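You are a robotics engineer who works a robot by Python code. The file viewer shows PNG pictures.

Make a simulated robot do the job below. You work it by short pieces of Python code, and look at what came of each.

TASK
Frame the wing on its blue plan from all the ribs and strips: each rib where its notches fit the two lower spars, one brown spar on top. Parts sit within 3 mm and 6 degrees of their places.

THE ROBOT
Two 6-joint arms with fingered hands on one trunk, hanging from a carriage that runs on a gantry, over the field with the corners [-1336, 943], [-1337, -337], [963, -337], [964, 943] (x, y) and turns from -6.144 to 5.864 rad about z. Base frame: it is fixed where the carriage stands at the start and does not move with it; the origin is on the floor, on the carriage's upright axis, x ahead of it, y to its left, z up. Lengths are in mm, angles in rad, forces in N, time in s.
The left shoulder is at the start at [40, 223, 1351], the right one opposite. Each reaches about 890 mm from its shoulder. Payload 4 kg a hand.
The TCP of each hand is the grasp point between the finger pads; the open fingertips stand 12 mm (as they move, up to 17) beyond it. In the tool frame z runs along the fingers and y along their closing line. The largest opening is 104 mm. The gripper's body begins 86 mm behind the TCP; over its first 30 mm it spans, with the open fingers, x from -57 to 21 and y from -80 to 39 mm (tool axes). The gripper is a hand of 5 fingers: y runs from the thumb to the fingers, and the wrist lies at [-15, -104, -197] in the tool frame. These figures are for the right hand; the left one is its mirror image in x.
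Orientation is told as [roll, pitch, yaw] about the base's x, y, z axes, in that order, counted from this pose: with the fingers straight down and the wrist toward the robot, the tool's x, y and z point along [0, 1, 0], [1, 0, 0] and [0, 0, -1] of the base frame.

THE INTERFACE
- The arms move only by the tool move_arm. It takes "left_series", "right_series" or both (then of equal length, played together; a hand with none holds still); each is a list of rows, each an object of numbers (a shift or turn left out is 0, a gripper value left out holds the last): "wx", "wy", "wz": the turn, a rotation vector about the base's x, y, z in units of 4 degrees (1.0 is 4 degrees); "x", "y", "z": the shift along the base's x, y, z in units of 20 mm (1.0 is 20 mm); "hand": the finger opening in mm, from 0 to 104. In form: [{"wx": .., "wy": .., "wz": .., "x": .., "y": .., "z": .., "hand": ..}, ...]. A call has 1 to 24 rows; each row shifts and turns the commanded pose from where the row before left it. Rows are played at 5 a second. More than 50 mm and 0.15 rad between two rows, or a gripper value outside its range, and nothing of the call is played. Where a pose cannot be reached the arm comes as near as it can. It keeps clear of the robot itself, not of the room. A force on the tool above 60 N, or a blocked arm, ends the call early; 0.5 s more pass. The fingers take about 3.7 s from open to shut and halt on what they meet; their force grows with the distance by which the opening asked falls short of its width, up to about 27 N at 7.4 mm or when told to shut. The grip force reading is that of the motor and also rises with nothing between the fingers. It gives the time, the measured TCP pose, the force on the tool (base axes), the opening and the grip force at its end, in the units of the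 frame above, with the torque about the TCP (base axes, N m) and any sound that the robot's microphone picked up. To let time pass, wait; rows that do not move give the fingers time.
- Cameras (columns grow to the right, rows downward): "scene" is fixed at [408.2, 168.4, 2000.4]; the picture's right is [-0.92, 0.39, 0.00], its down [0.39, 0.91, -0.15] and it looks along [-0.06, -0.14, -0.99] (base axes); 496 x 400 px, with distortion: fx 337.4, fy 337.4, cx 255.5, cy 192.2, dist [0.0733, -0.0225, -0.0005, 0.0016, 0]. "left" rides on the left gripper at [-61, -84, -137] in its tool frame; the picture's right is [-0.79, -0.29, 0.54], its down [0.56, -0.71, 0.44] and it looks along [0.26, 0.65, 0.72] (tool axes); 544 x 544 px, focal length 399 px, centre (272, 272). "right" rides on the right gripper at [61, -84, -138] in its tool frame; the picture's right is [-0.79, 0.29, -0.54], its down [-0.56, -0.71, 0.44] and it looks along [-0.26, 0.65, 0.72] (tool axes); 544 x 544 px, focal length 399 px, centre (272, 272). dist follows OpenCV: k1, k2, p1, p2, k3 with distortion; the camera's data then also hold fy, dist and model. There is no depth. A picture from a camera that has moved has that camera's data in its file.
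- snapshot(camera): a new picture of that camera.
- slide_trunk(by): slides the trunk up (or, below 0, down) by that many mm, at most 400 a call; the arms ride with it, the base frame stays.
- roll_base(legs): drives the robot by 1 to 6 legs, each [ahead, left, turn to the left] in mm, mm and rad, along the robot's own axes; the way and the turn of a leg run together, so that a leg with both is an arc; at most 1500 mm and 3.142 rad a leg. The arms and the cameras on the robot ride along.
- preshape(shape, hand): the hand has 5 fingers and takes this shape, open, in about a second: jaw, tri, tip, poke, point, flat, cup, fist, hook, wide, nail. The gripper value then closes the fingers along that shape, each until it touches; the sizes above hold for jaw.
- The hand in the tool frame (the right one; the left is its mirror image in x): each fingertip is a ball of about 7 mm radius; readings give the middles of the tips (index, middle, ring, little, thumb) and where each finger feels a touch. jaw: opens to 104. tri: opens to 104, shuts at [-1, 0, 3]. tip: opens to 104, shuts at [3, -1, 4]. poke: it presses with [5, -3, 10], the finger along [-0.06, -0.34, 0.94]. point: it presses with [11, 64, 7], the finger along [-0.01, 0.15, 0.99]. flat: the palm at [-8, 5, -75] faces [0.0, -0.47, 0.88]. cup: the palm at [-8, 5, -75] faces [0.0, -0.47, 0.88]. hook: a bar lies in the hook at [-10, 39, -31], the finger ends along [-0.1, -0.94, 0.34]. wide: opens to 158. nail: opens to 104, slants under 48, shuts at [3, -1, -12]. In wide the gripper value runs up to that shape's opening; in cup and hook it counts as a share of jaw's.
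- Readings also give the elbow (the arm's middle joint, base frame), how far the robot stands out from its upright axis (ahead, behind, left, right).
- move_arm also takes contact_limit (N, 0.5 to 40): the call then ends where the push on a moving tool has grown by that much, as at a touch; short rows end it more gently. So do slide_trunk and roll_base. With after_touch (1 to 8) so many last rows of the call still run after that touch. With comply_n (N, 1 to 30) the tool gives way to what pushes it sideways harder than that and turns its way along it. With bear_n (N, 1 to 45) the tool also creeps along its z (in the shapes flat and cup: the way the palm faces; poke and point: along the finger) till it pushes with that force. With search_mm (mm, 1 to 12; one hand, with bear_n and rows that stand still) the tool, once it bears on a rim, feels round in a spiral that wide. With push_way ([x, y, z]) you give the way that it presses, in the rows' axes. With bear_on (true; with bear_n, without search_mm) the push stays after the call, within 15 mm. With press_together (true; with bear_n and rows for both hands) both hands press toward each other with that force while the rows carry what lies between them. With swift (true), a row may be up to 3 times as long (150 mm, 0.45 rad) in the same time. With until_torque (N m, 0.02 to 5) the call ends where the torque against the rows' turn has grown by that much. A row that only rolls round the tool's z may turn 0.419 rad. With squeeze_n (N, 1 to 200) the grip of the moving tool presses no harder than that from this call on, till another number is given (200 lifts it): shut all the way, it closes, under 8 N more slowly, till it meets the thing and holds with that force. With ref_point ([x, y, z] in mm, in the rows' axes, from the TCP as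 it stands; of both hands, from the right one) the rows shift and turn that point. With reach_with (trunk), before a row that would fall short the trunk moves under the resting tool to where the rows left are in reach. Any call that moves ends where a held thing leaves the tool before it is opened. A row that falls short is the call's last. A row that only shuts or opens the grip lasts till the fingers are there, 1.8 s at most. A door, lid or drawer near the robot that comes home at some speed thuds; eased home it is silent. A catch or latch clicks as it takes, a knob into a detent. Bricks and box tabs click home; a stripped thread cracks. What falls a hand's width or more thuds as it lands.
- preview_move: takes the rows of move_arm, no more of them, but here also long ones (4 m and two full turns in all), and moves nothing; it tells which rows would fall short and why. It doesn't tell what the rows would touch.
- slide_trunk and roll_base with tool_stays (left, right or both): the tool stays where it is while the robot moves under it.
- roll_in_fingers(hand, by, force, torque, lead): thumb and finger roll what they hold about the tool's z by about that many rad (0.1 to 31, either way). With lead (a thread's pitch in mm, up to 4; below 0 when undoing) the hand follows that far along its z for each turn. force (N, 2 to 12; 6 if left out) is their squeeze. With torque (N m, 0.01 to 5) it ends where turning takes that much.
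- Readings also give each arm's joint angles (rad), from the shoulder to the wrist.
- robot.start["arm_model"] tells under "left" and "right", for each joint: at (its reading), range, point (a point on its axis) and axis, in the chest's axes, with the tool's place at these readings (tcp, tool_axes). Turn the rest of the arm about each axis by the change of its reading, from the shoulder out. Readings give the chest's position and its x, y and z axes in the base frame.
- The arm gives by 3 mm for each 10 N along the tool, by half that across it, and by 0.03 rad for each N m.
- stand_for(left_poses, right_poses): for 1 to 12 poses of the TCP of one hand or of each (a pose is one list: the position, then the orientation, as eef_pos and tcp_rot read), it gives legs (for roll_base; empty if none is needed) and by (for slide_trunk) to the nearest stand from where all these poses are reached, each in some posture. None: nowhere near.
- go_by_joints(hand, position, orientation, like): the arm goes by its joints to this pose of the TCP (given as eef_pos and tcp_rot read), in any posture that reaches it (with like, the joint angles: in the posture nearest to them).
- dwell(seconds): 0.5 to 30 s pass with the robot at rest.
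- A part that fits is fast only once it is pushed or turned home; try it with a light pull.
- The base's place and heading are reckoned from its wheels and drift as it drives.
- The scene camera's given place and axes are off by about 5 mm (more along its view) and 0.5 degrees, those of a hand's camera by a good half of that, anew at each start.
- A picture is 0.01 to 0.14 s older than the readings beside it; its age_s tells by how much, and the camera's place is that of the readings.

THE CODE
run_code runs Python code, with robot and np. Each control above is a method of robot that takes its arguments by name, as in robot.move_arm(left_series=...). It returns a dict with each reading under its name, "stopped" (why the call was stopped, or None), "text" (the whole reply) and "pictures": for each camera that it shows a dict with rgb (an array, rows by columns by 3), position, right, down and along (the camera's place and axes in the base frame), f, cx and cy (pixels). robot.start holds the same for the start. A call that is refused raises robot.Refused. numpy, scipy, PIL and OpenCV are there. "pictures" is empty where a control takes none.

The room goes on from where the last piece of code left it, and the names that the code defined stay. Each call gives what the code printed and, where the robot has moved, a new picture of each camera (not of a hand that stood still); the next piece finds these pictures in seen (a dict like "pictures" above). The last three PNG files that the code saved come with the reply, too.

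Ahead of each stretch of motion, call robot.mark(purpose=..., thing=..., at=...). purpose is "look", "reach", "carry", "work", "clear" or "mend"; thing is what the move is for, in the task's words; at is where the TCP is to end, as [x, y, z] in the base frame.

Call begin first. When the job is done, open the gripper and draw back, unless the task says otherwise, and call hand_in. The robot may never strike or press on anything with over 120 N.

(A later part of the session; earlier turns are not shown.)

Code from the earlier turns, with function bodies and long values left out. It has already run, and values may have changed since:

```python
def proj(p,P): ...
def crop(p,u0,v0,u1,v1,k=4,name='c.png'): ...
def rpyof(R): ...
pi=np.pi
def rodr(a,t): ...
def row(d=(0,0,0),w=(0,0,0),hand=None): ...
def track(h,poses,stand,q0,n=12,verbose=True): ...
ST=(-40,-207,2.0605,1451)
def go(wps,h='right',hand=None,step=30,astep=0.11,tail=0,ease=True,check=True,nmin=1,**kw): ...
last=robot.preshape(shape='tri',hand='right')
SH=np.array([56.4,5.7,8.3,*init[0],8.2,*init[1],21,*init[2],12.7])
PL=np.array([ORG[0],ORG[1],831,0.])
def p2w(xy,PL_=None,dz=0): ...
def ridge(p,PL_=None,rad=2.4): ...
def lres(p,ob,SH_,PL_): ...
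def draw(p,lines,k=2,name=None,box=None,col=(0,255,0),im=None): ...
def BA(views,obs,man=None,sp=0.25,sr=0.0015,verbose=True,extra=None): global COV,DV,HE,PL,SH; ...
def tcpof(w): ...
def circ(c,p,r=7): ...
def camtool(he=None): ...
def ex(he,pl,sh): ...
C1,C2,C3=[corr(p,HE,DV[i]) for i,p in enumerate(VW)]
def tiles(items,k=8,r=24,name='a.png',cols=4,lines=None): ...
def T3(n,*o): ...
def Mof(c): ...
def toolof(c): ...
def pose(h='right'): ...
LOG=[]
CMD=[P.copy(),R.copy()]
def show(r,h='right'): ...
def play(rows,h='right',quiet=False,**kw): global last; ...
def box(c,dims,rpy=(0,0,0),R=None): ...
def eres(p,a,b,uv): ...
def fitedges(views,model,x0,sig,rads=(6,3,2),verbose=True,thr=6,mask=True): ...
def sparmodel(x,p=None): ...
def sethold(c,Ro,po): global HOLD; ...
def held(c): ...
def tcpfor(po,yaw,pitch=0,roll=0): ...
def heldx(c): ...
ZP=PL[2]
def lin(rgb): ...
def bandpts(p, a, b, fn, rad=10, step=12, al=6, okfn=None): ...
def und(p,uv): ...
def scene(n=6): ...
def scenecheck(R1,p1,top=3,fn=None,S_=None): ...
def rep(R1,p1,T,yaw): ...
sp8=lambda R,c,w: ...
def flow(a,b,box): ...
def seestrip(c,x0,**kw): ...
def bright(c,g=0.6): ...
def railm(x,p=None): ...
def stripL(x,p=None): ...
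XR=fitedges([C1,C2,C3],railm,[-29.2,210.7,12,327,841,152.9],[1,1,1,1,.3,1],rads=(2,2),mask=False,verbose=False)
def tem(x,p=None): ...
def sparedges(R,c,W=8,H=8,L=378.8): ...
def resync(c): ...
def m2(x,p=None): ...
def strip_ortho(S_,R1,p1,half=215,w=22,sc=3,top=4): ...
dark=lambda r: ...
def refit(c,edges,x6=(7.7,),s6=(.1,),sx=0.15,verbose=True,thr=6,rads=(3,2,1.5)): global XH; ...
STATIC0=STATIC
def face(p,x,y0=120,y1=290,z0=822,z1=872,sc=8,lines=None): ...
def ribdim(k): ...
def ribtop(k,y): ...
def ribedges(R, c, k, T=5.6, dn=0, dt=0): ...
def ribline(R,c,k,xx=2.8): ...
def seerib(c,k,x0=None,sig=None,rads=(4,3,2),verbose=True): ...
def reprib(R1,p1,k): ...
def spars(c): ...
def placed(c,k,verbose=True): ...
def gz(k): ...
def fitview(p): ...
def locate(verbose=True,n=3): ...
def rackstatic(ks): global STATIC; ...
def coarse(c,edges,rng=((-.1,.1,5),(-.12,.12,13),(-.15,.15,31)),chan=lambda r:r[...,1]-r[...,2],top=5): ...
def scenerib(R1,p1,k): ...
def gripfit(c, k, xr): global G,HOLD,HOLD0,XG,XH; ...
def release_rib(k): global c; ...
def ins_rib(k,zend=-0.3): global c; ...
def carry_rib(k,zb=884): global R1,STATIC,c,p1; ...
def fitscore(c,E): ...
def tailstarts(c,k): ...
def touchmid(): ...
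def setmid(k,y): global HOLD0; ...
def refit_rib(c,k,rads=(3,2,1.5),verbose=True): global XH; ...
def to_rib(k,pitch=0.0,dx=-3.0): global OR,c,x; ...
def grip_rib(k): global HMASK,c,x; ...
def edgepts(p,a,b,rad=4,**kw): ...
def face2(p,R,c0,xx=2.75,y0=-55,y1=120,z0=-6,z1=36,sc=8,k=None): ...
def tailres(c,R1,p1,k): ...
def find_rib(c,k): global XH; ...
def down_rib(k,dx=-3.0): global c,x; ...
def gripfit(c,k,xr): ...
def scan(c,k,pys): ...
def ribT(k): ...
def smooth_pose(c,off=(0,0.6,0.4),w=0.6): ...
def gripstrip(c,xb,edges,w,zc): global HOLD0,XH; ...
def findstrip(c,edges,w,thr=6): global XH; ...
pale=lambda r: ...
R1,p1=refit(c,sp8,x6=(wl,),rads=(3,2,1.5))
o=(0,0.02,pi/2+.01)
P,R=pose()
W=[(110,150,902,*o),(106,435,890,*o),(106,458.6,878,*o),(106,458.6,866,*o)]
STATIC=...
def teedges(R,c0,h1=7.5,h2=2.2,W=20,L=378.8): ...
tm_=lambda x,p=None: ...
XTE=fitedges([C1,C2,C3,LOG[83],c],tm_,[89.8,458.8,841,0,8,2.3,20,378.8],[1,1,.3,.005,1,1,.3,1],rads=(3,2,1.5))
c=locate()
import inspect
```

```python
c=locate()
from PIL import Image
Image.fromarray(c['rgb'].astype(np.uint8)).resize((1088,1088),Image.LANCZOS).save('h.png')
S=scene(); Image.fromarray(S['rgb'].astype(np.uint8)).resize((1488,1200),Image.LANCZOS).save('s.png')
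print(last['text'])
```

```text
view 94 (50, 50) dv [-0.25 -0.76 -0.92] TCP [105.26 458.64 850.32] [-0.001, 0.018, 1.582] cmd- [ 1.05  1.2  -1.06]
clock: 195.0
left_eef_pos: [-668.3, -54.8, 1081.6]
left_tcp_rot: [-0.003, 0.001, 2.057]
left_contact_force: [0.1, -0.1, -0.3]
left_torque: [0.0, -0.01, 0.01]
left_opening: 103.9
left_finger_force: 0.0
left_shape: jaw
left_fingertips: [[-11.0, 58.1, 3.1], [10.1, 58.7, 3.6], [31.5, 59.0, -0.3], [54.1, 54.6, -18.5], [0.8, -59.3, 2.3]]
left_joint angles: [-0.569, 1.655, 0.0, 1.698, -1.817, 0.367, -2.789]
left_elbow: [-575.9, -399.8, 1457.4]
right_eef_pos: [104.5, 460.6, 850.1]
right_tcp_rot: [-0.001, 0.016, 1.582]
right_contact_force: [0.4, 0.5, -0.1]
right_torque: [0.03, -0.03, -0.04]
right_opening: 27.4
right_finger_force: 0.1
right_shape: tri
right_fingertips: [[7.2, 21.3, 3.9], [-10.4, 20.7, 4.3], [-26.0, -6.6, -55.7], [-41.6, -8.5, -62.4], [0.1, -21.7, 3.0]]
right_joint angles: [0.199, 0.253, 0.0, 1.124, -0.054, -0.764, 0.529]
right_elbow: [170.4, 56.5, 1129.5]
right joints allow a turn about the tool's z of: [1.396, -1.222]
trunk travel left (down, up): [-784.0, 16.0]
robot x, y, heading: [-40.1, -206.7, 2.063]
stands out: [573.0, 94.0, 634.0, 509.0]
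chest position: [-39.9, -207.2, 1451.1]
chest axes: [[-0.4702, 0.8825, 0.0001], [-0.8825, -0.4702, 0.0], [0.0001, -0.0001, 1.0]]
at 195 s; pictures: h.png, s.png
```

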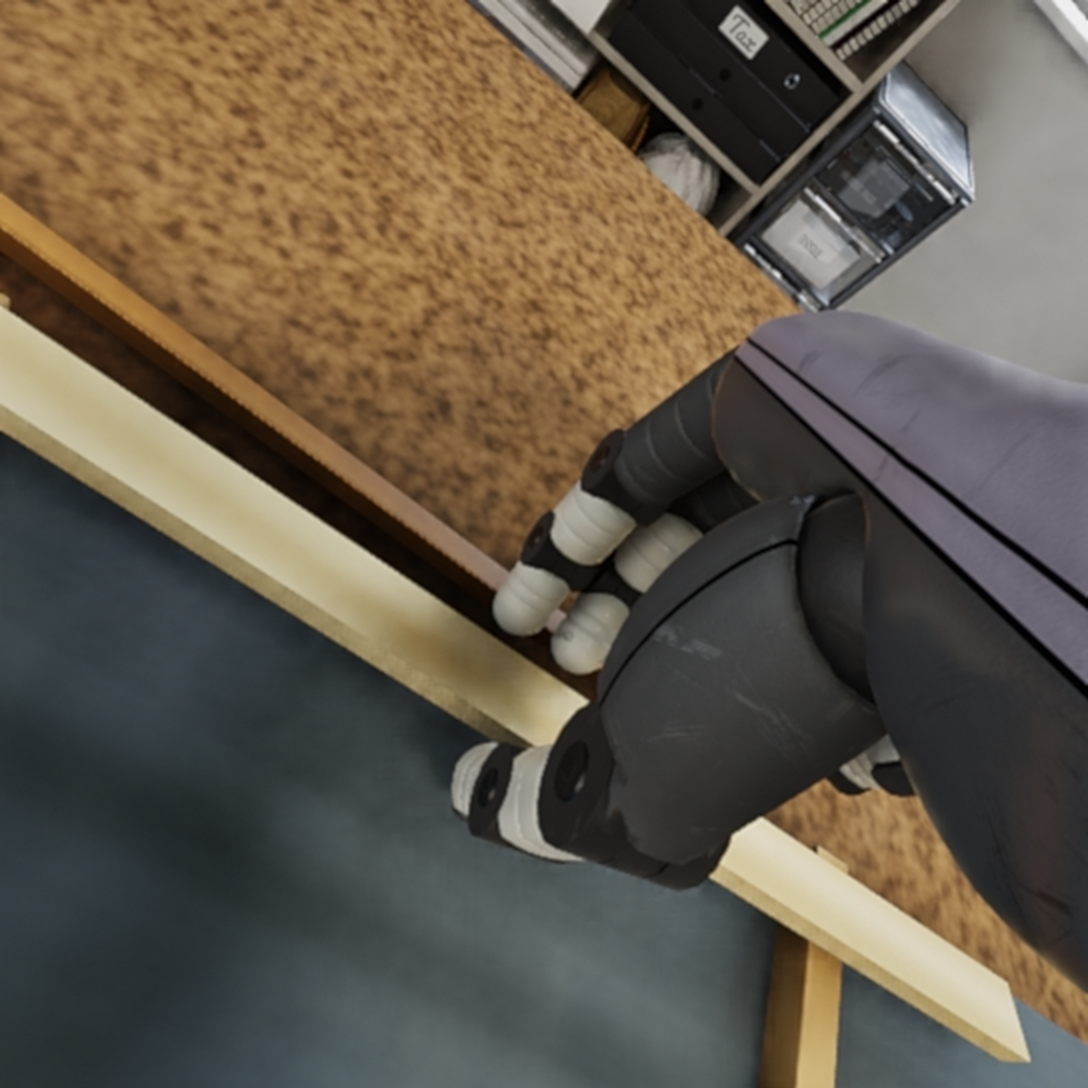

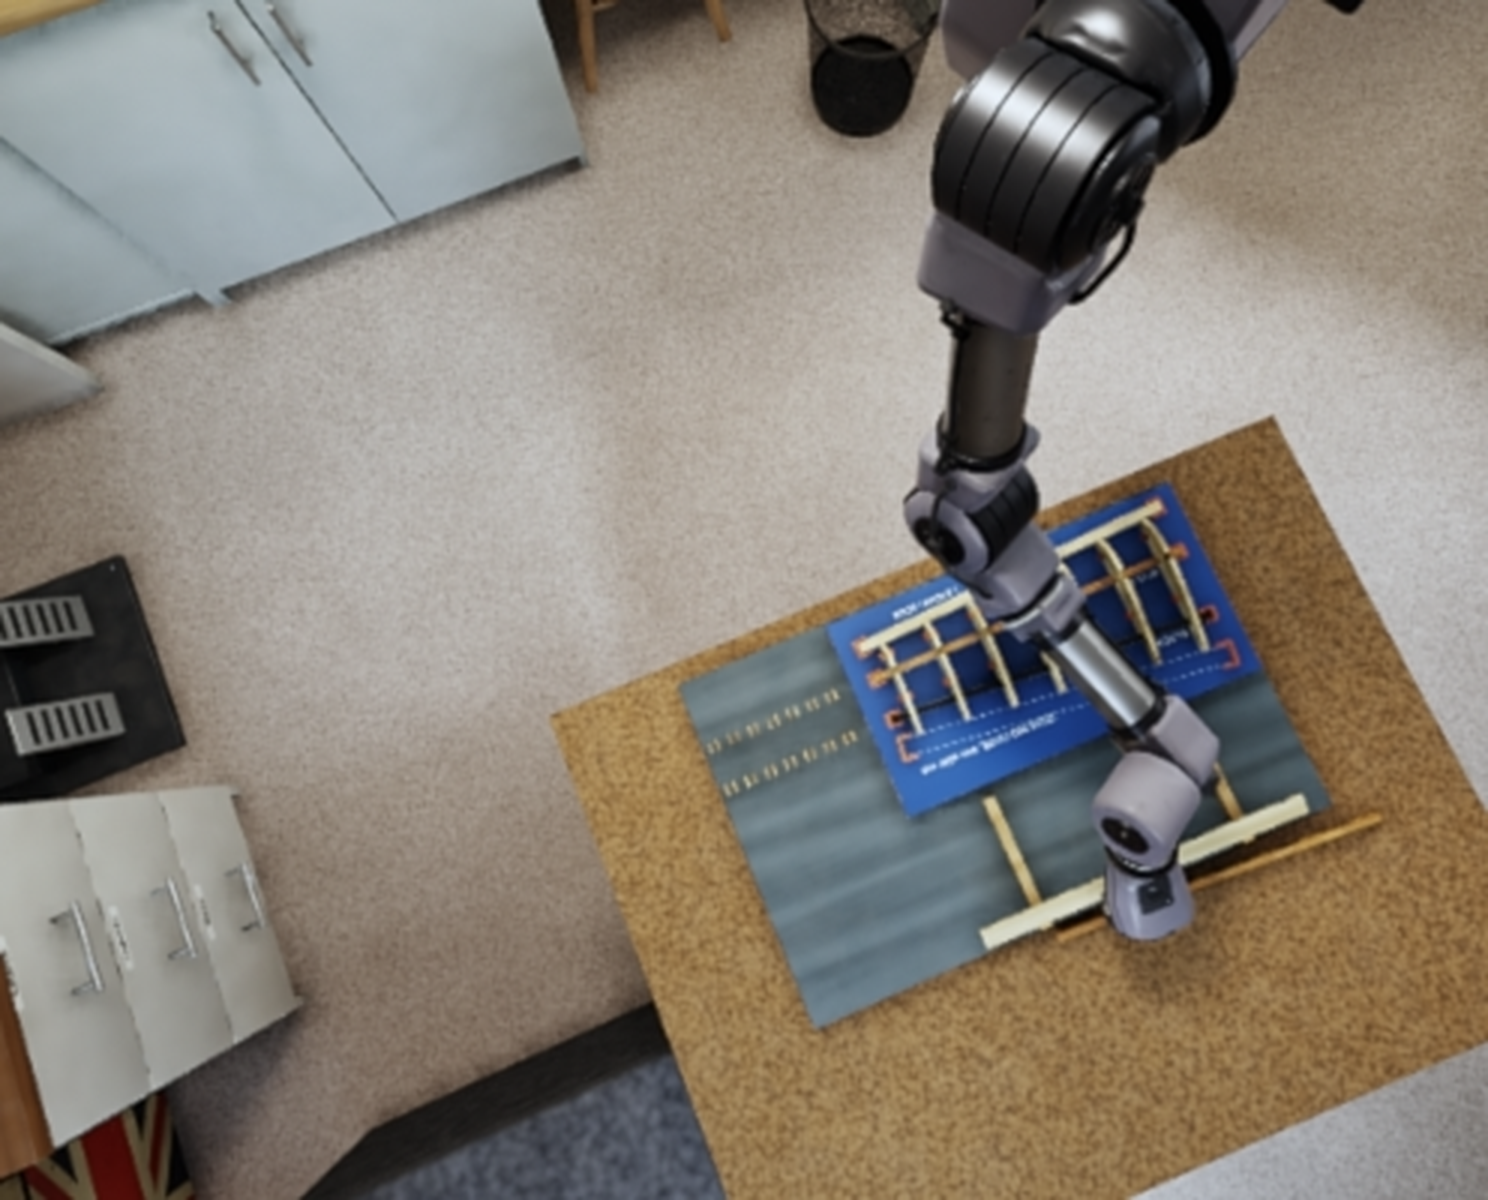

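```python
robot.mark(purpose='reach',thing='trailing edge strip',at=[105.3,458.7,848.8])
STATIC.pop('TE')
play([row(d=(0,0,-1.4)),row(),row(hand=0)],squeeze_n=10)
te=lambda R,c0,w:teedges(R,c0,8.1,3.6,w,379.2)
c=locate(); wt=gripstrip(c,[89.77,458.7,841,0,0,0],te,20.15,841)
TE=p2w([0,SH[6]])[0]; YT=PL[3]+np.arctan(SH[7]); print(TE,YT,wt)
R1,p1=held(c); draw(c,te(R1,p1,wt),2,'h.png'); print(last['text'])
```

```text
t 196.9 stop None P [106.1, 459.1, 848.2] [0.004, 0.023, 1.581] F [0.3, 0.4, -0.4] T [-0.01, 0.02, -0.01] open 13.5 grip 9.9
    ['left_mean force: [-0.04, -0.2, -0.05]', 'right_mean force: [0.08, -0.06, 0.17]', 'right_touch: [[7.7, 7.9, 5.5], [-10.5, 8.5, 3.4], -, -, [0.6, -11.9, 3.3]]']
view 95 (11, 11) dv [-0.83 -0.72 -0.82] TCP [106.19 458.32 847.85] [0.001, 0.023, 1.581] cmd- [0.13 1.52 0.  ]
  grip 109 [ 90.16 456.05   0.2 ] [-0.96 13.07] 19.868279418640604
  seat [16.04 -1.95  6.72]
[ 86.76 263.42 842.83] -0.11264662737437678 19.868279418640604
clock: 196.9
left_eef_pos: [-668.2, -54.8, 1081.6]
left_tcp_rot: [-0.003, 0.001, 2.057]
left_contact_force: [0.5, -0.2, -0.4]
left_mean force: [-0.04, -0.2, -0.05]
left_torque: [0.0, 0.01, -0.02]
left_opening: 103.9
left_finger_force: 0.0
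left_shape: jaw
left_fingertips: [[-11.0, 58.1, 3.1], [10.1, 58.7, 3.6], [31.5, 59.0, -0.3], [54.1, 54.6, -18.5], [0.8, -59.3, 2.3]]
left_joint angles: [-0.569, 1.655, 0.0, 1.698, -1.817, 0.367, -2.789]
left_elbow: [-575.9, -399.8, 1457.4]
right_eef_pos: [106.1, 459.1, 848.2]
right_tcp_rot: [0.004, 0.023, 1.581]
right_contact_force: [0.3, 0.4, -0.4]
right_mean force: [0.08, -0.06, 0.17]
right_torque: [-0.01, 0.02, -0.01]
right_opening: 13.5
right_finger_force: 9.9
right_shape: tri
right_fingertips: [[7.4, 13.9, 5.4], [-10.7, 12.8, 3.5], [-26.1, -7.3, -60.9], [-42.3, -8.8, -66.7], [0.4, -17.2, 3.5]]
right_touch: [[7.7, 7.9, 5.5], [-10.5, 8.5, 3.4], -, -, [0.6, -11.9, 3.3]]
right_joint angles: [0.202, 0.255, 0.0, 1.117, -0.044, -0.766, 0.522]
right_elbow: [170.3, 57.6, 1132.1]
right joints allow a turn about the tool's z of: [1.396, -1.222]
trunk travel left (down, up): [-784.0, 16.0]
robot x, y, heading: [-40.1, -206.7, 2.063]
stands out: [567.0, 94.0, 634.0, 510.0]
chest position: [-39.9, -207.2, 1451.1]
chest axes: [[-0.4702, 0.8825, 0.0], [-0.8825, -0.4702, 0.0], [0.0, 0.0, 1.0]]
at 197 s; pictures: scene, right, h.png
```

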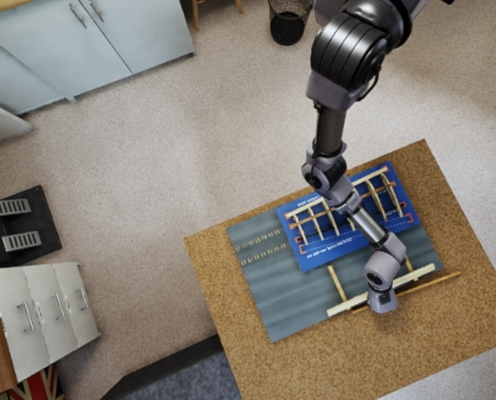

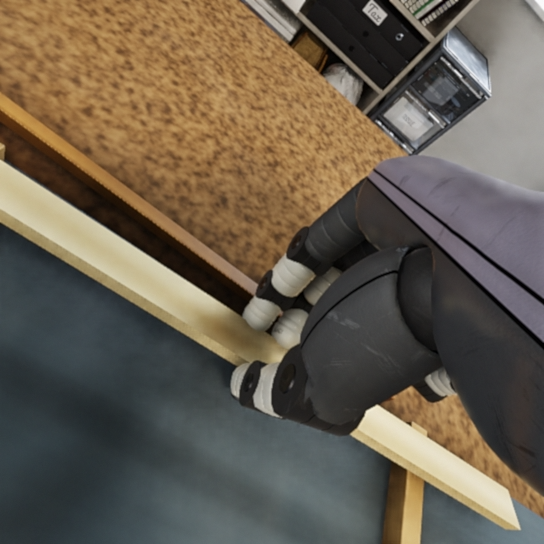

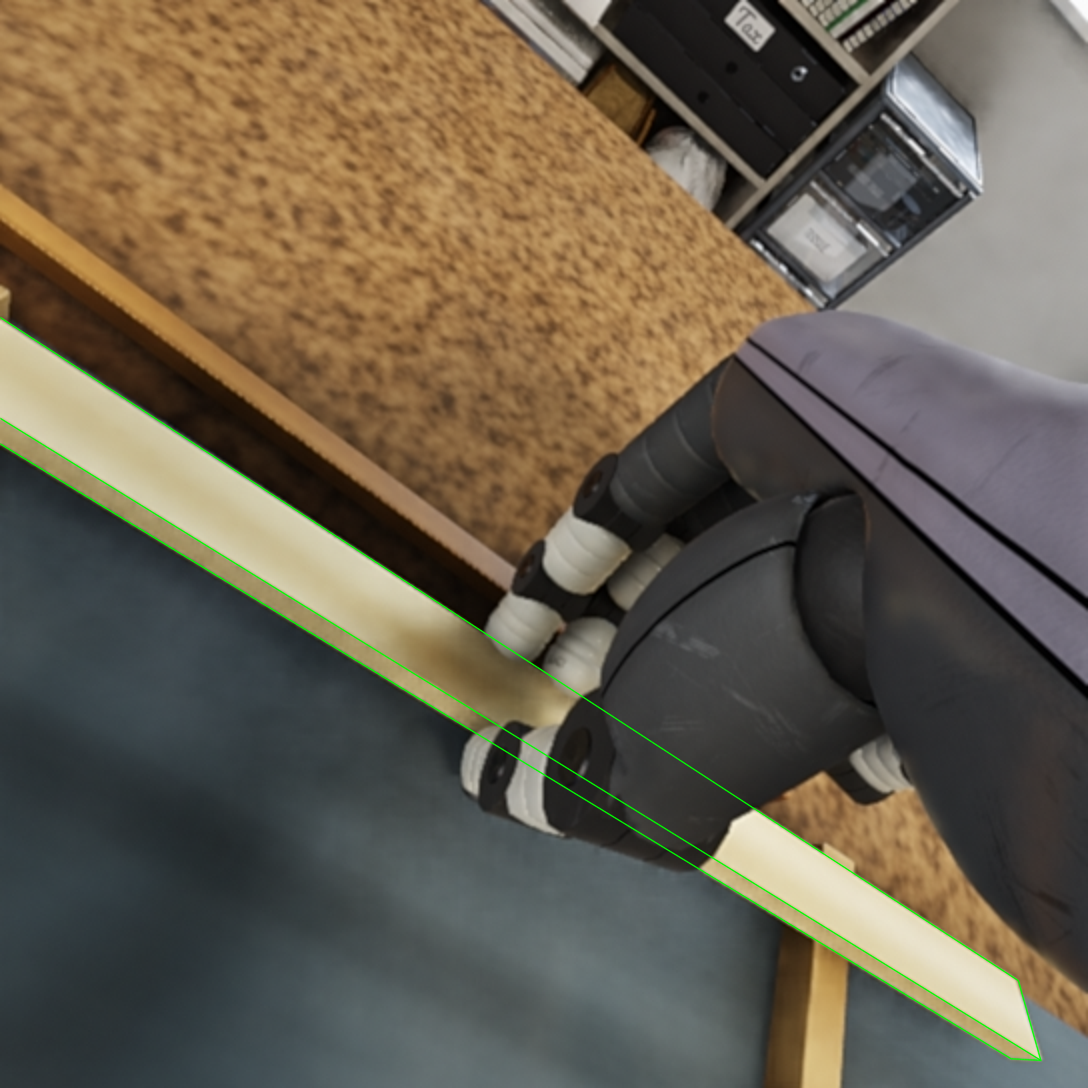

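```python
tg=tcpfor(TE+[0,0,5],YT); print(tg)
robot.mark(purpose='carry',thing='trailing edge strip',at=[float(v) for v in tg[:3]])
play([row(d=(0,0,4)),row(d=(0,0,8)),row(d=(0,-6,8)),row(d=(0,-12,4)),row(),row()])
c=locate(); R1,p1=findstrip(c,te,wt); rep(R1,p1,TE,YT); draw(c,te(R1,p1,wt),2,'h.png'); print(HOLD[1])
```

```text
[102.95 263.67 854.47   0.     0.02   1.46]
t 198.4 stop None P [105.9, 441.0, 871.0] [0.004, 0.023, 1.581] F [0.6, 0.7, 0.2] T [-0.02, 0.02, 0.0] open 13.0 grip 10.4
    ['left_mean force: [0.07, -0.01, -0.23]', 'right_mean force: [-0.18, -0.25, -0.06]', 'right_touch: [[6.4, 8.2, 5.6], [-10.7, 8.1, 4.9], -, -, [0.2, -12.8, 3.2]]']
view 96 (15, 15) dv [-0.07 -0.8  -1.28] TCP [104.94 441.67 872.16] [0.002, 0.024, 1.582] cmd- [ 1.38  0.17 -0.3 ]
   [14, 95, 86, 95, 22, 95, 95, 17, 95]
  edges [(37, 0.03, 0.05), (39, 0.25, 0.06), (3, -0.06, 0.28), (3, 0.04, 0.06), (39, -0.26, 0.09)]
  in-hand shift [ 0.01 -0.17  0.07] [  4.3  -43.36  -3.14] [19.75]
  off [-17.46 174.85  21.88] rpy [ -4.98 -43.68 130.24]
[15.89 -2.19  7.53]
at 198 s; pictures: scene, right, h.png
```

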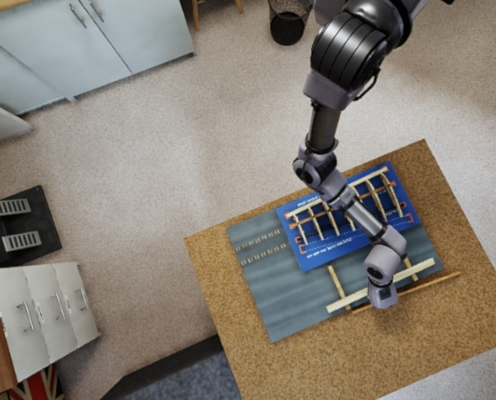

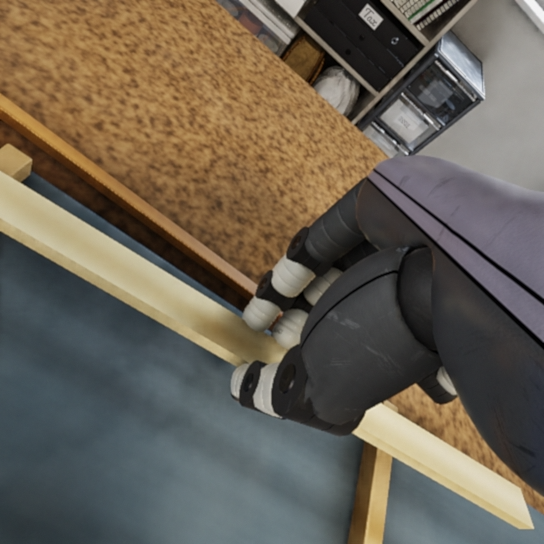

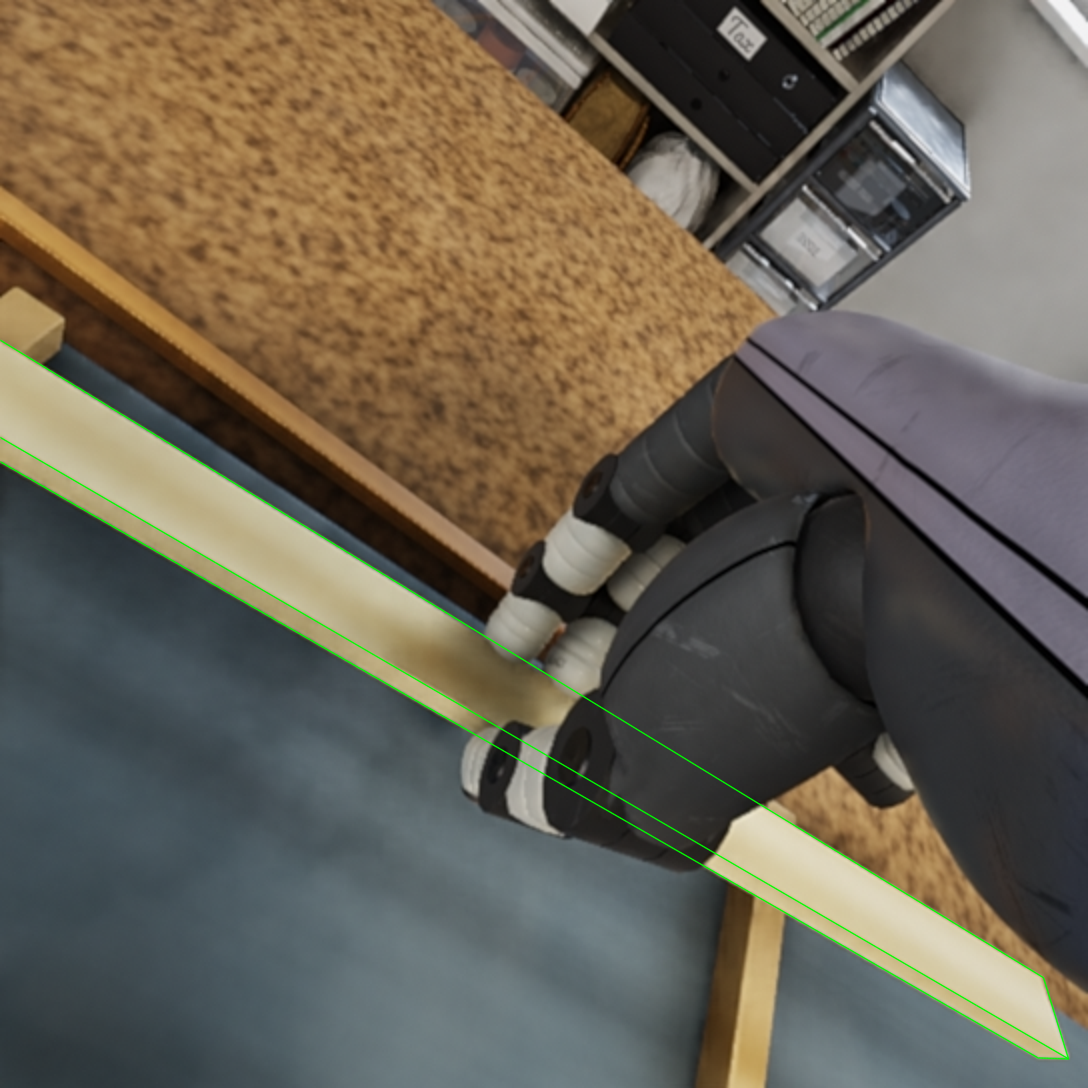

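```python
STATIC0=dict(STATIC); STATIC={}
NT=np.array([-np.sin(YT),np.cos(YT),0]); UT=np.array([np.cos(YT),np.sin(YT),0])
w1=tcpfor(TE+NT*30+[0,0,24],YT); w2=tcpfor(TE+NT*2.5+[0,0,15],YT)
print(w2)
go([w1,w2],step=24,tail=2)
c=locate(); R1,p1=findstrip(c,te,wt); rep(R1,p1,TE,YT)
im=draw(c,te(R1,p1,wt),2); draw(c,te(rodr([0,0,1],YT),TE,20),2,'h.png',col=(255,0,0),im=im); print(HOLD[1])
Sc=scenecheck(R1,p1,5.8,pale)
```

```text
[103.42 266.29 864.58   0.05   0.02   1.45]
t 200.7 stop None P [103.7, 266.6, 863.4] [0.043, 0.015, 1.449] F [0.2, -0.2, -0.3] T [0.0, 0.03, 0.0] open 13.0 grip 9.9
    ['left_mean force: [0.18, -0.11, 0.47]', 'right_mean force: [-0.52, 0.12, -0.25]', 'right_touch: [[6.8, 7.8, 4.6], [-10.3, 8.0, 3.7], -, -, [-0.6, -11.4, 3.1]]']
view 97 (37, 37) dv [-0.32 -0.26 -0.61] TCP [102.35 266.33 864.16] [0.042, 0.015, 1.448] cmd- [2.44 0.13 0.12]
   [91, 91, 91, 91, 91, 91, 91, 91, 91]
  edges [(36, 0.04, 0.22), (39, 0.28, 0.08), (3, -0.15, 0.28), (3, 0.0, 0.07), (39, -0.27, 0.06)]
  in-hand shift [ 0.03 -0.17  0.09] [  3.92 -43.9   -3.11] [19.82]
  off [-1.06  2.52 14.48] rpy [ 4.51 -4.6  -4.25]
[15.91 -2.19  7.56]
  scene: dyaw -1.0 mrad, dy 0.13 17 sd 0.12
at 201 s; pictures: scene, right, h.png
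```

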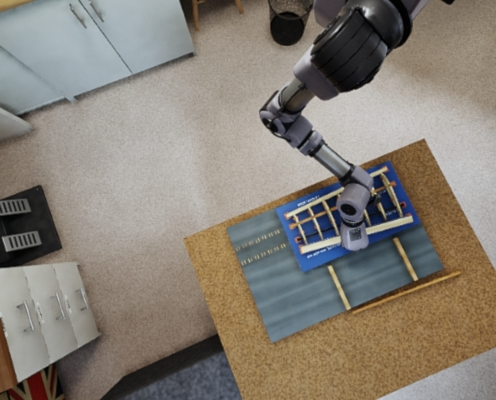

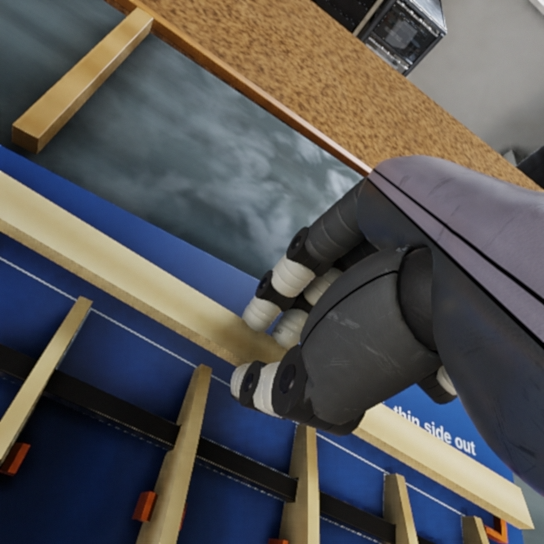

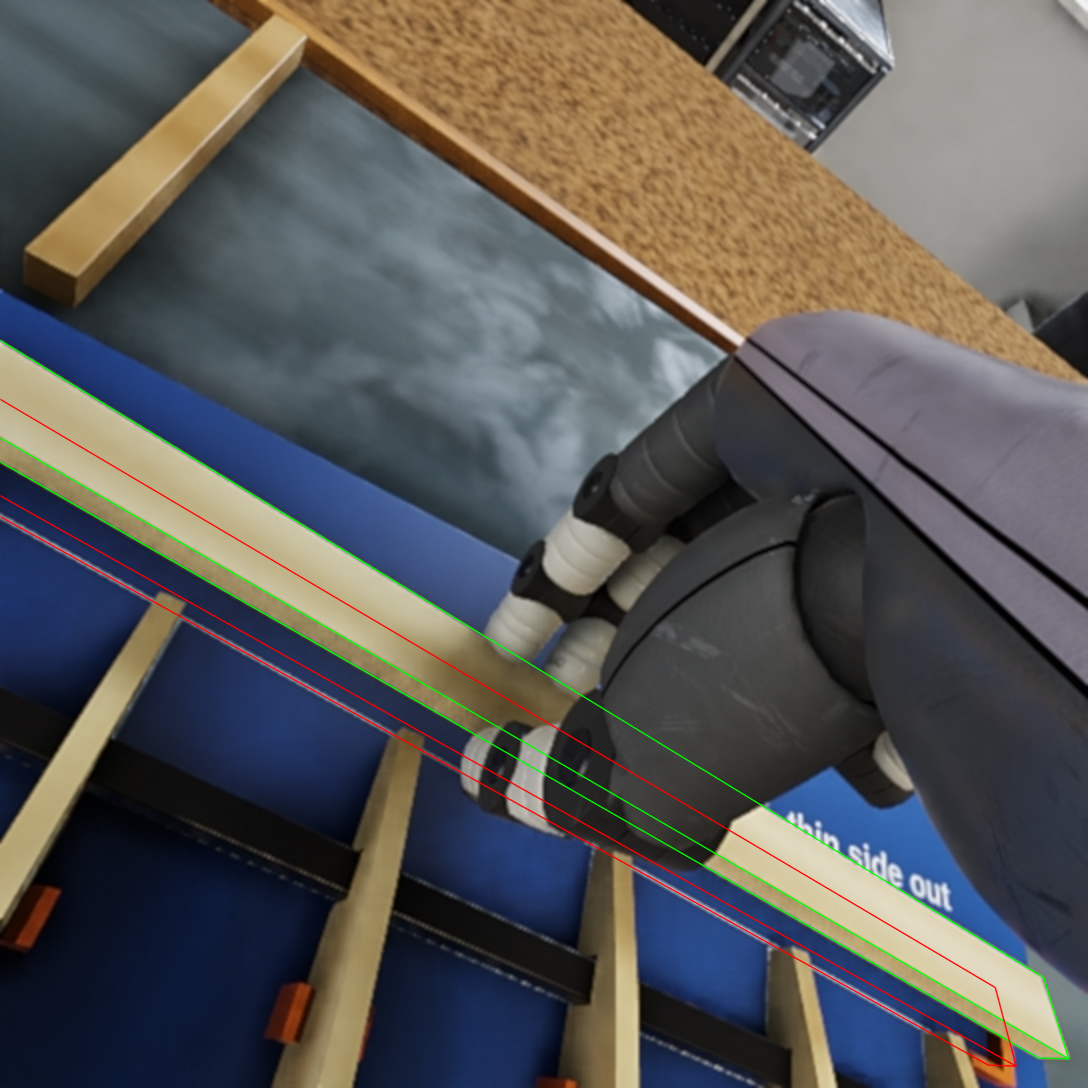

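```python
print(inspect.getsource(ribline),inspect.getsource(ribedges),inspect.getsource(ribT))
items=[];L=[]
for k in (-1,0,1,2,3):
    x=PL[0]+55*k; y=TE[1]+np.tan(YT)*(x-TE[0])-10/np.cos(YT)
    uv=proj(c,np.array([[x,y,ZP+6.5]]))[0]; items.append((c,*uv))
    L.append([[x-6,y-6*np.tan(YT),ZP+6.5],[x-3.5,y-3.5*np.tan(YT),ZP+6.5]]);L.append([[x+6,y+6*np.tan(YT),ZP+6.5],[x+3.5,y+3.5*np.tan(YT),ZP+6.5]])
items.append((c,505,520))
tiles(items,k=9,r=24,name='a.png',cols=3,lines=L)
for k in (-1,0,1,2,3): placed(c,k)
```

```text
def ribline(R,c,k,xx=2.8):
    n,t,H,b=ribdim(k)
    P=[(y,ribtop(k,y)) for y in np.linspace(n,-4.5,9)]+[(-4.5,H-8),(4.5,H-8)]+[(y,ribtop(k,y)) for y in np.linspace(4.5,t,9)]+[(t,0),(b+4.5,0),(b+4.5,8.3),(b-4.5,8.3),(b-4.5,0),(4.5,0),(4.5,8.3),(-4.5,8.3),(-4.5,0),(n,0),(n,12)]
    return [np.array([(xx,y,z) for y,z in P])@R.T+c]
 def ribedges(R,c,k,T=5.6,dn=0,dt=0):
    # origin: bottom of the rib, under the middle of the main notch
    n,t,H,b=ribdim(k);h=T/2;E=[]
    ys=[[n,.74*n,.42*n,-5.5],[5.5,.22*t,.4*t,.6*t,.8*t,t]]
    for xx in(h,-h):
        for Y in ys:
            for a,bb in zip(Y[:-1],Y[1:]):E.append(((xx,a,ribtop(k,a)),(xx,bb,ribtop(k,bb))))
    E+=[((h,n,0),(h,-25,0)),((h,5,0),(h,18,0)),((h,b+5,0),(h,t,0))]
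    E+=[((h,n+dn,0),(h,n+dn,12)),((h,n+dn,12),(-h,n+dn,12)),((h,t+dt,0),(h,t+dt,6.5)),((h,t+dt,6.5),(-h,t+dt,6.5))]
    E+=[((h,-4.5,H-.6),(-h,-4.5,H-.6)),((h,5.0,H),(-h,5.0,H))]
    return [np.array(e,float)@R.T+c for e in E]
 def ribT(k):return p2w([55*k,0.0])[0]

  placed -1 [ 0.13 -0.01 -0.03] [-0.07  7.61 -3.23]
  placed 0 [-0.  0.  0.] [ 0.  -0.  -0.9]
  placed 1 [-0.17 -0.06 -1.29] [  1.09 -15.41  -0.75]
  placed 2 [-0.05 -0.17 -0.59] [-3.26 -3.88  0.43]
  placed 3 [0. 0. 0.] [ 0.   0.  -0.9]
at 201 s; pictures: a.png
```

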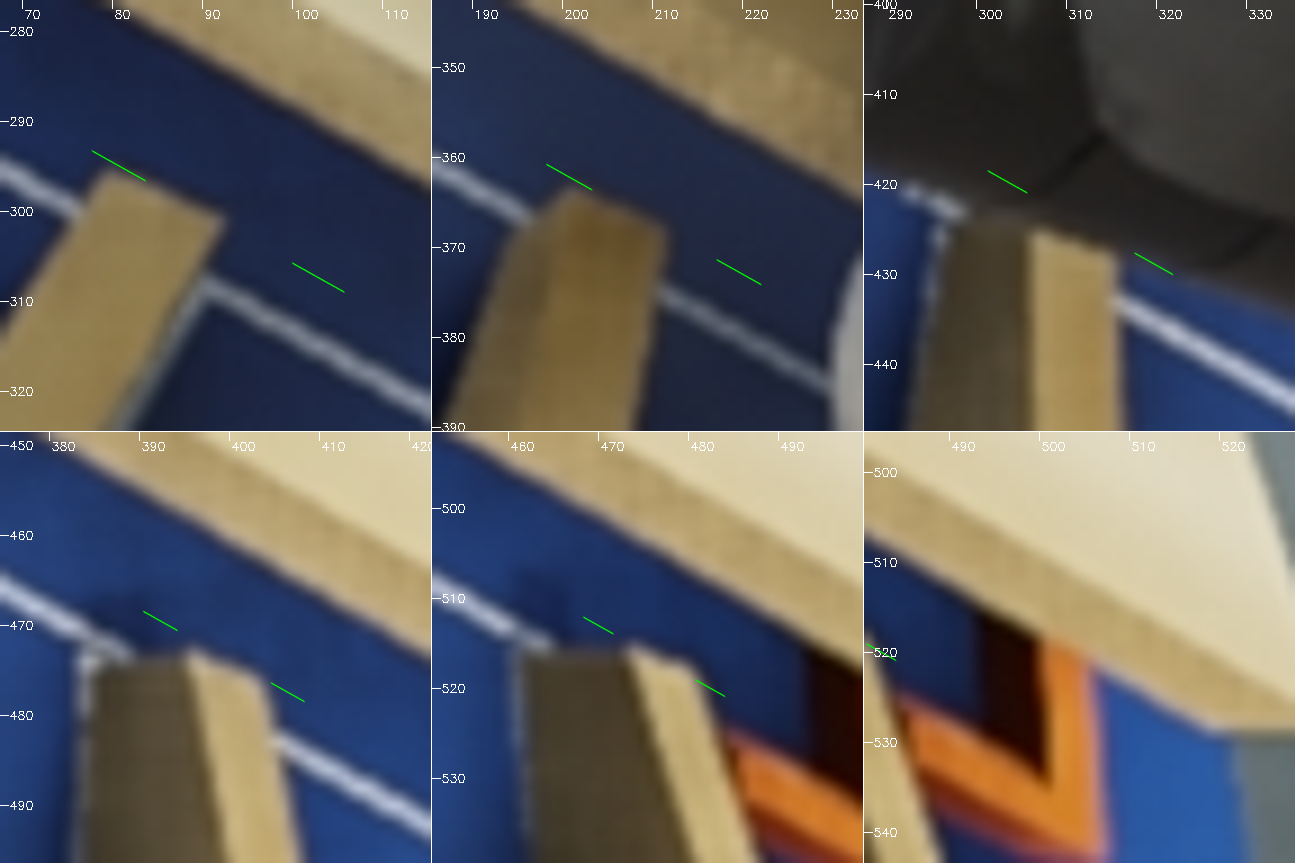

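```python
for i,v in enumerate(LOG):
    r=v['r']
    if abs(r['right_tcp_rot'][2]-1.57)<0.3 and r['right_finger_force']>1: print(i,r['clock'],r['right_shape'],r['right_opening'],r['right_finger_force'],[r['right_fingertips'][j] for j in (0,1,4)],r.get('right_touch'))
```

```text
3 19.1 tri 3.2 9.9 [[5.3, 9.1, 4.1], [-10.1, 8.9, 3.6], [-0.1, -9.5, 3.5]] [[5.9, 4.2, 3.5], [-9.3, 4.1, 2.9], None, None, [-0.5, -4.0, 3.1]]
4 22.8 tri 2.3 10.4 [[5.3, 9.1, 4.1], [-10.1, 8.9, 3.6], [-0.1, -9.5, 3.5]] [[5.7, 4.0, 4.5], [-10.1, 4.2, 3.0], None, None, [0.3, -3.6, 2.5]]
5 22.8 tri 2.3 10.4 [[5.3, 9.1, 4.1], [-10.1, 8.9, 3.6], [-0.1, -9.5, 3.5]] [[5.7, 4.0, 4.5], [-10.1, 4.2, 3.0], None, None, [0.3, -3.6, 2.5]]
6 23.8 tri 2.3 9.9 [[5.3, 9.1, 4.1], [-10.1, 8.9, 3.6], [-0.1, -9.5, 3.5]] [[6.8, 3.9, 4.0], [-10.0, 4.7, 3.1], None, None, [-0.2, -4.2, 3.1]]
7 25.3 tri 2.4 10.3 [[5.3, 9.1, 4.1], [-10.1, 8.9, 3.6], [0.9, -8.8, 3.1]] [[6.1, 3.9, 4.2], [-10.0, 3.7, 3.7], None, None, [1.0, -4.1, 4.3]]
8 26.1 tri 2.4 9.8 [[5.3, 9.1, 4.1], [-10.1, 8.9, 3.6], [0.9, -8.8, 3.1]] [[6.1, 4.3, 4.6], [-9.9, 3.9, 3.1], None, None, [0.8, -5.5, 5.2]]
9 26.7 tri 2.4 9.8 [[5.3, 9.1, 4.1], [-10.1, 8.9, 3.6], [0.9, -8.8, 3.1]] [[5.6, 4.6, 5.3], [-10.1, 3.7, 2.6], None, None, [1.4, -3.8, 2.4]]
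10 27.6 tri 2.4 9.8 [[5.3, 9.1, 4.1], [-10.1, 8.9, 3.6], [0.4, -8.5, 2.1]] [[6.0, 4.4, 4.0], [-10.1, 3.7, 2.9], None, None, [0.2, -4.8, 3.4]]
11 28.5 tri 2.4 9.8 [[5.3, 9.1, 4.1], [-10.1, 8.9, 3.6], [0.4, -8.5, 2.1]] [[5.5, 4.9, 4.0], [-9.8, 4.4, 3.0], None, None, [-0.3, -4.7, 3.1]]
12 29.3 tri 2.4 10.3 [[5.3, 9.1, 4.1], [-10.1, 8.9, 3.6], [0.4, -8.5, 2.1]] [[5.4, 4.2, 4.0], [-10.0, 3.4, 2.5], None, None, [-0.2, -4.2, 3.5]]
20 42.0 tri 2.5 14.1 [[5.9, 8.1, 4.4], [-10.0, 8.3, 4.4], [-0.6, -8.8, 3.7]] [[6.1, 4.0, 4.1], [-9.8, 3.0, 4.3], None, None, [-0.5, -4.0, 3.7]]
21 43.1 tri 2.1 14.1 [[5.9, 8.1, 4.4], [-10.0, 8.3, 4.4], [-0.6, -8.8, 3.7]] [[6.5, 4.3, 4.1], [-9.8, 3.1, 4.3], None, None, [0.2, -5.1, 2.8]]
22 45.6 tri 0.7 13.4 [[5.9, 8.1, 4.4], [-10.0, 8.3, 4.4], [-0.6, -8.8, 3.7]] [[6.7, 3.2, 4.3], [-10.4, 3.1, 4.1], None, None, [0.6, -4.8, 2.8]]
23 46.6 tri 0.7 13.8 [[5.9, 8.1, 4.4], [-10.0, 8.3, 4.4], [-0.6, -8.8, 3.7]] [[6.2, 4.0, 3.7], [-9.6, 3.2, 3.8], None, None, [-0.2, -4.8, 1.9]]
24 47.7 tri 0.7 14.0 [[5.9, 8.1, 4.4], [-10.0, 8.3, 4.4], [-0.6, -8.8, 3.7]] [[5.6, 4.4, 3.5], [-9.7, 2.6, 4.5], None, None, [0.0, -5.1, 3.0]]
86 180.2 tri 8.2 11.6 [[5.9, 11.8, 3.9], [-10.4, 10.7, 4.5], [-0.3, -11.4, 3.2]] [[7.0, 6.0, 3.1], [-10.3, 6.4, 2.9], None, None, [0.0, -5.8, 2.9]]
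87 181.7 tri 7.4 12.1 [[5.9, 11.8, 3.9], [-10.4, 10.7, 4.5], [-0.4, -11.2, 2.6]] [[6.8, 5.6, 3.4], [-10.1, 5.6, 2.9], None, None, [-1.3, -6.4, 2.8]]
88 185.0 tri 7.4 12.0 [[5.9, 11.8, 3.9], [-10.4, 10.7, 4.5], [-0.4, -11.2, 2.6]] [[5.8, 6.6, 3.4], [-10.2, 6.1, 3.6], None, None, [-1.2, -6.1, 3.7]]
89 186.3 tri 7.4 12.1 [[5.9, 11.8, 3.9], [-10.4, 10.7, 4.5], [-0.4, -11.2, 2.6]] [[5.3, 6.3, 3.4], [-10.0, 6.2, 3.1], None, None, [-0.8, -5.7, 3.7]]
90 187.7 tri 7.4 12.1 [[5.9, 11.8, 3.9], [-10.4, 10.7, 4.5], [-0.4, -11.2, 2.6]] [[6.2, 5.5, 4.1], [-9.9, 6.0, 3.2], None, None, [-1.4, -5.3, 3.4]]
95 196.9 tri 13.5 9.9 [[7.4, 13.9, 5.4], [-10.7, 12.8, 3.5], [0.4, -17.2, 3.5]] [[7.7, 7.9, 5.5], [-10.5, 8.5, 3.4], None, None, [0.6, -11.9, 3.3]]
96 198.4 tri 13.0 10.4 [[7.4, 13.9, 5.4], [-10.7, 12.8, 3.5], [0.4, -17.2, 3.5]] [[6.4, 8.2, 5.6], [-10.7, 8.1, 4.9], None, None, [0.2, -12.8, 3.2]]
97 200.7 tri 13.0 9.9 [[7.4, 13.9, 5.4], [-10.7, 12.8, 3.5], [0.4, -17.2, 3.5]] [[6.8, 7.8, 4.6], [-10.3, 8.0, 3.7], None, None, [-0.6, -11.4, 3.1]]
at 201 s; pictures: none, as the robot has not moved
```

```python
smooth_pose(c,off=(1.2,0.1,0.1),w=0.5)
w2=tcpfor(TE+NT*0.6+[0,0,8.3],YT+0.001,pitch=0.0)
go([w2],hand=0,step=4,tail=3,squeeze_n=4,nmin=2)
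c=locate(); R1,p1=findstrip(c,te,wt); rep(R1,p1,TE,YT)
im=draw(c,te(R1,p1,wt),2); draw(c,te(rodr([0,0,1],YT),TE,20),2,'h.png',col=(255,0,0),im=im); print(HOLD[1], last['right_fingertips'])
Sc=scenecheck(R1,p1,5.8,pale)
```

```text
t 202.0 stop None P [104.9, 264.8, 856.9] [0.044, 0.025, 1.457] F [0.1, 0.0, -0.8] T [0.01, -0.01, 0.02] open 13.9 grip 4.3
    ['left_mean force: [0.15, -0.12, -0.34]', 'right_mean force: [0.03, -0.02, 0.0]', 'right_touch: [[6.8, 9.0, 4.3], [-10.0, 7.8, 3.5], -, -, [-0.3, -11.5, 3.7]]']
view 98 (30, 30) dv [-0.21 -0.45 -0.55] TCP [105.33 264.84 857.72] [0.043, 0.022, 1.457] cmd- [-0.28 -0.3   0.29]
   [96, 96, 96, 96, 96, 30, 30, 96, 96]
  edges [(38, 0.05, 0.09), (40, 0.24, 0.09), (3, -0.2, 0.16), (3, 0.06, 0.05), (39, -0.23, 0.06)]
  in-hand shift [ 0.04 -0.19  0.16] [  3.6  -38.28   4.26] [19.82]
  off [2.02 1.29 8.1 ] rpy [-2.26  2.17 -2.98]
[15.96 -2.08  7.52] [[7.4, 13.9, 5.4], [-9.7, 14.0, 4.0], [-27.2, -4.5, -64.4], [-42.4, -7.7, -69.0], [0.0, -18.3, 3.2]]
  scene: dyaw -1.0 mrad, dy 0.07 17 sd 0.13
at 202 s; pictures: scene, right, h.png
```

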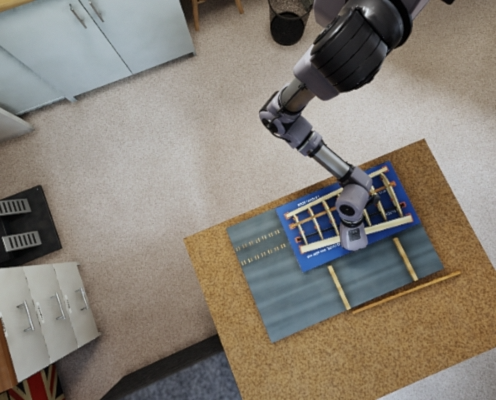

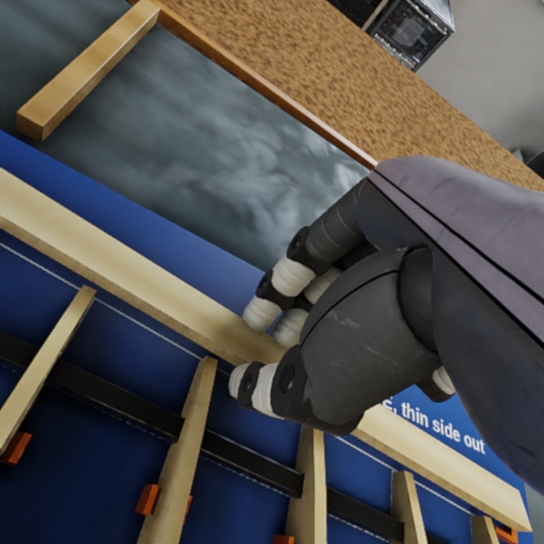

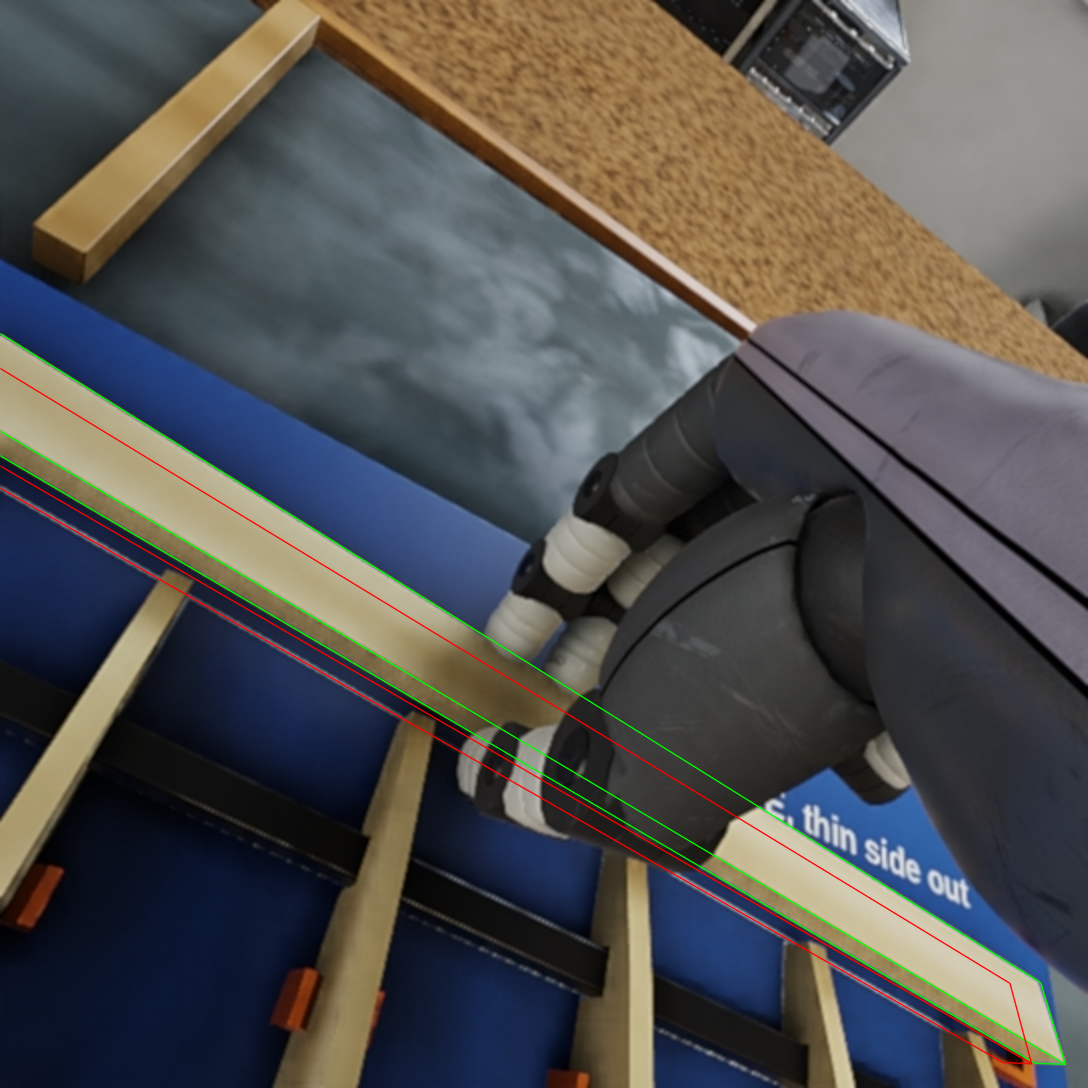

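```python
items=[];L=[]
for k in (-1,0,1,2,3):
    x=PL[0]+55*k; y=TE[1]+np.tan(YT)*(x-TE[0])-10/np.cos(YT)
    uv=proj(c,np.array([[x,y-4,ZP+6.5]]))[0]; items.append((c,*uv))
    L+=ribline(np.eye(3),ribT(k)+[-.3,0,0],k,2.75)+ribline(np.eye(3),ribT(k)+[-.3,0,0],k,-2.75)
items.append((c,512,520))
tiles(items,k=9,r=24,name='a.png',cols=3,lines=L+te(R1,p1,wt)[2:4]+te(rodr([0,0,1],YT),TE,20)[2:4])
```

```text
at 202 s; pictures: a.png
```

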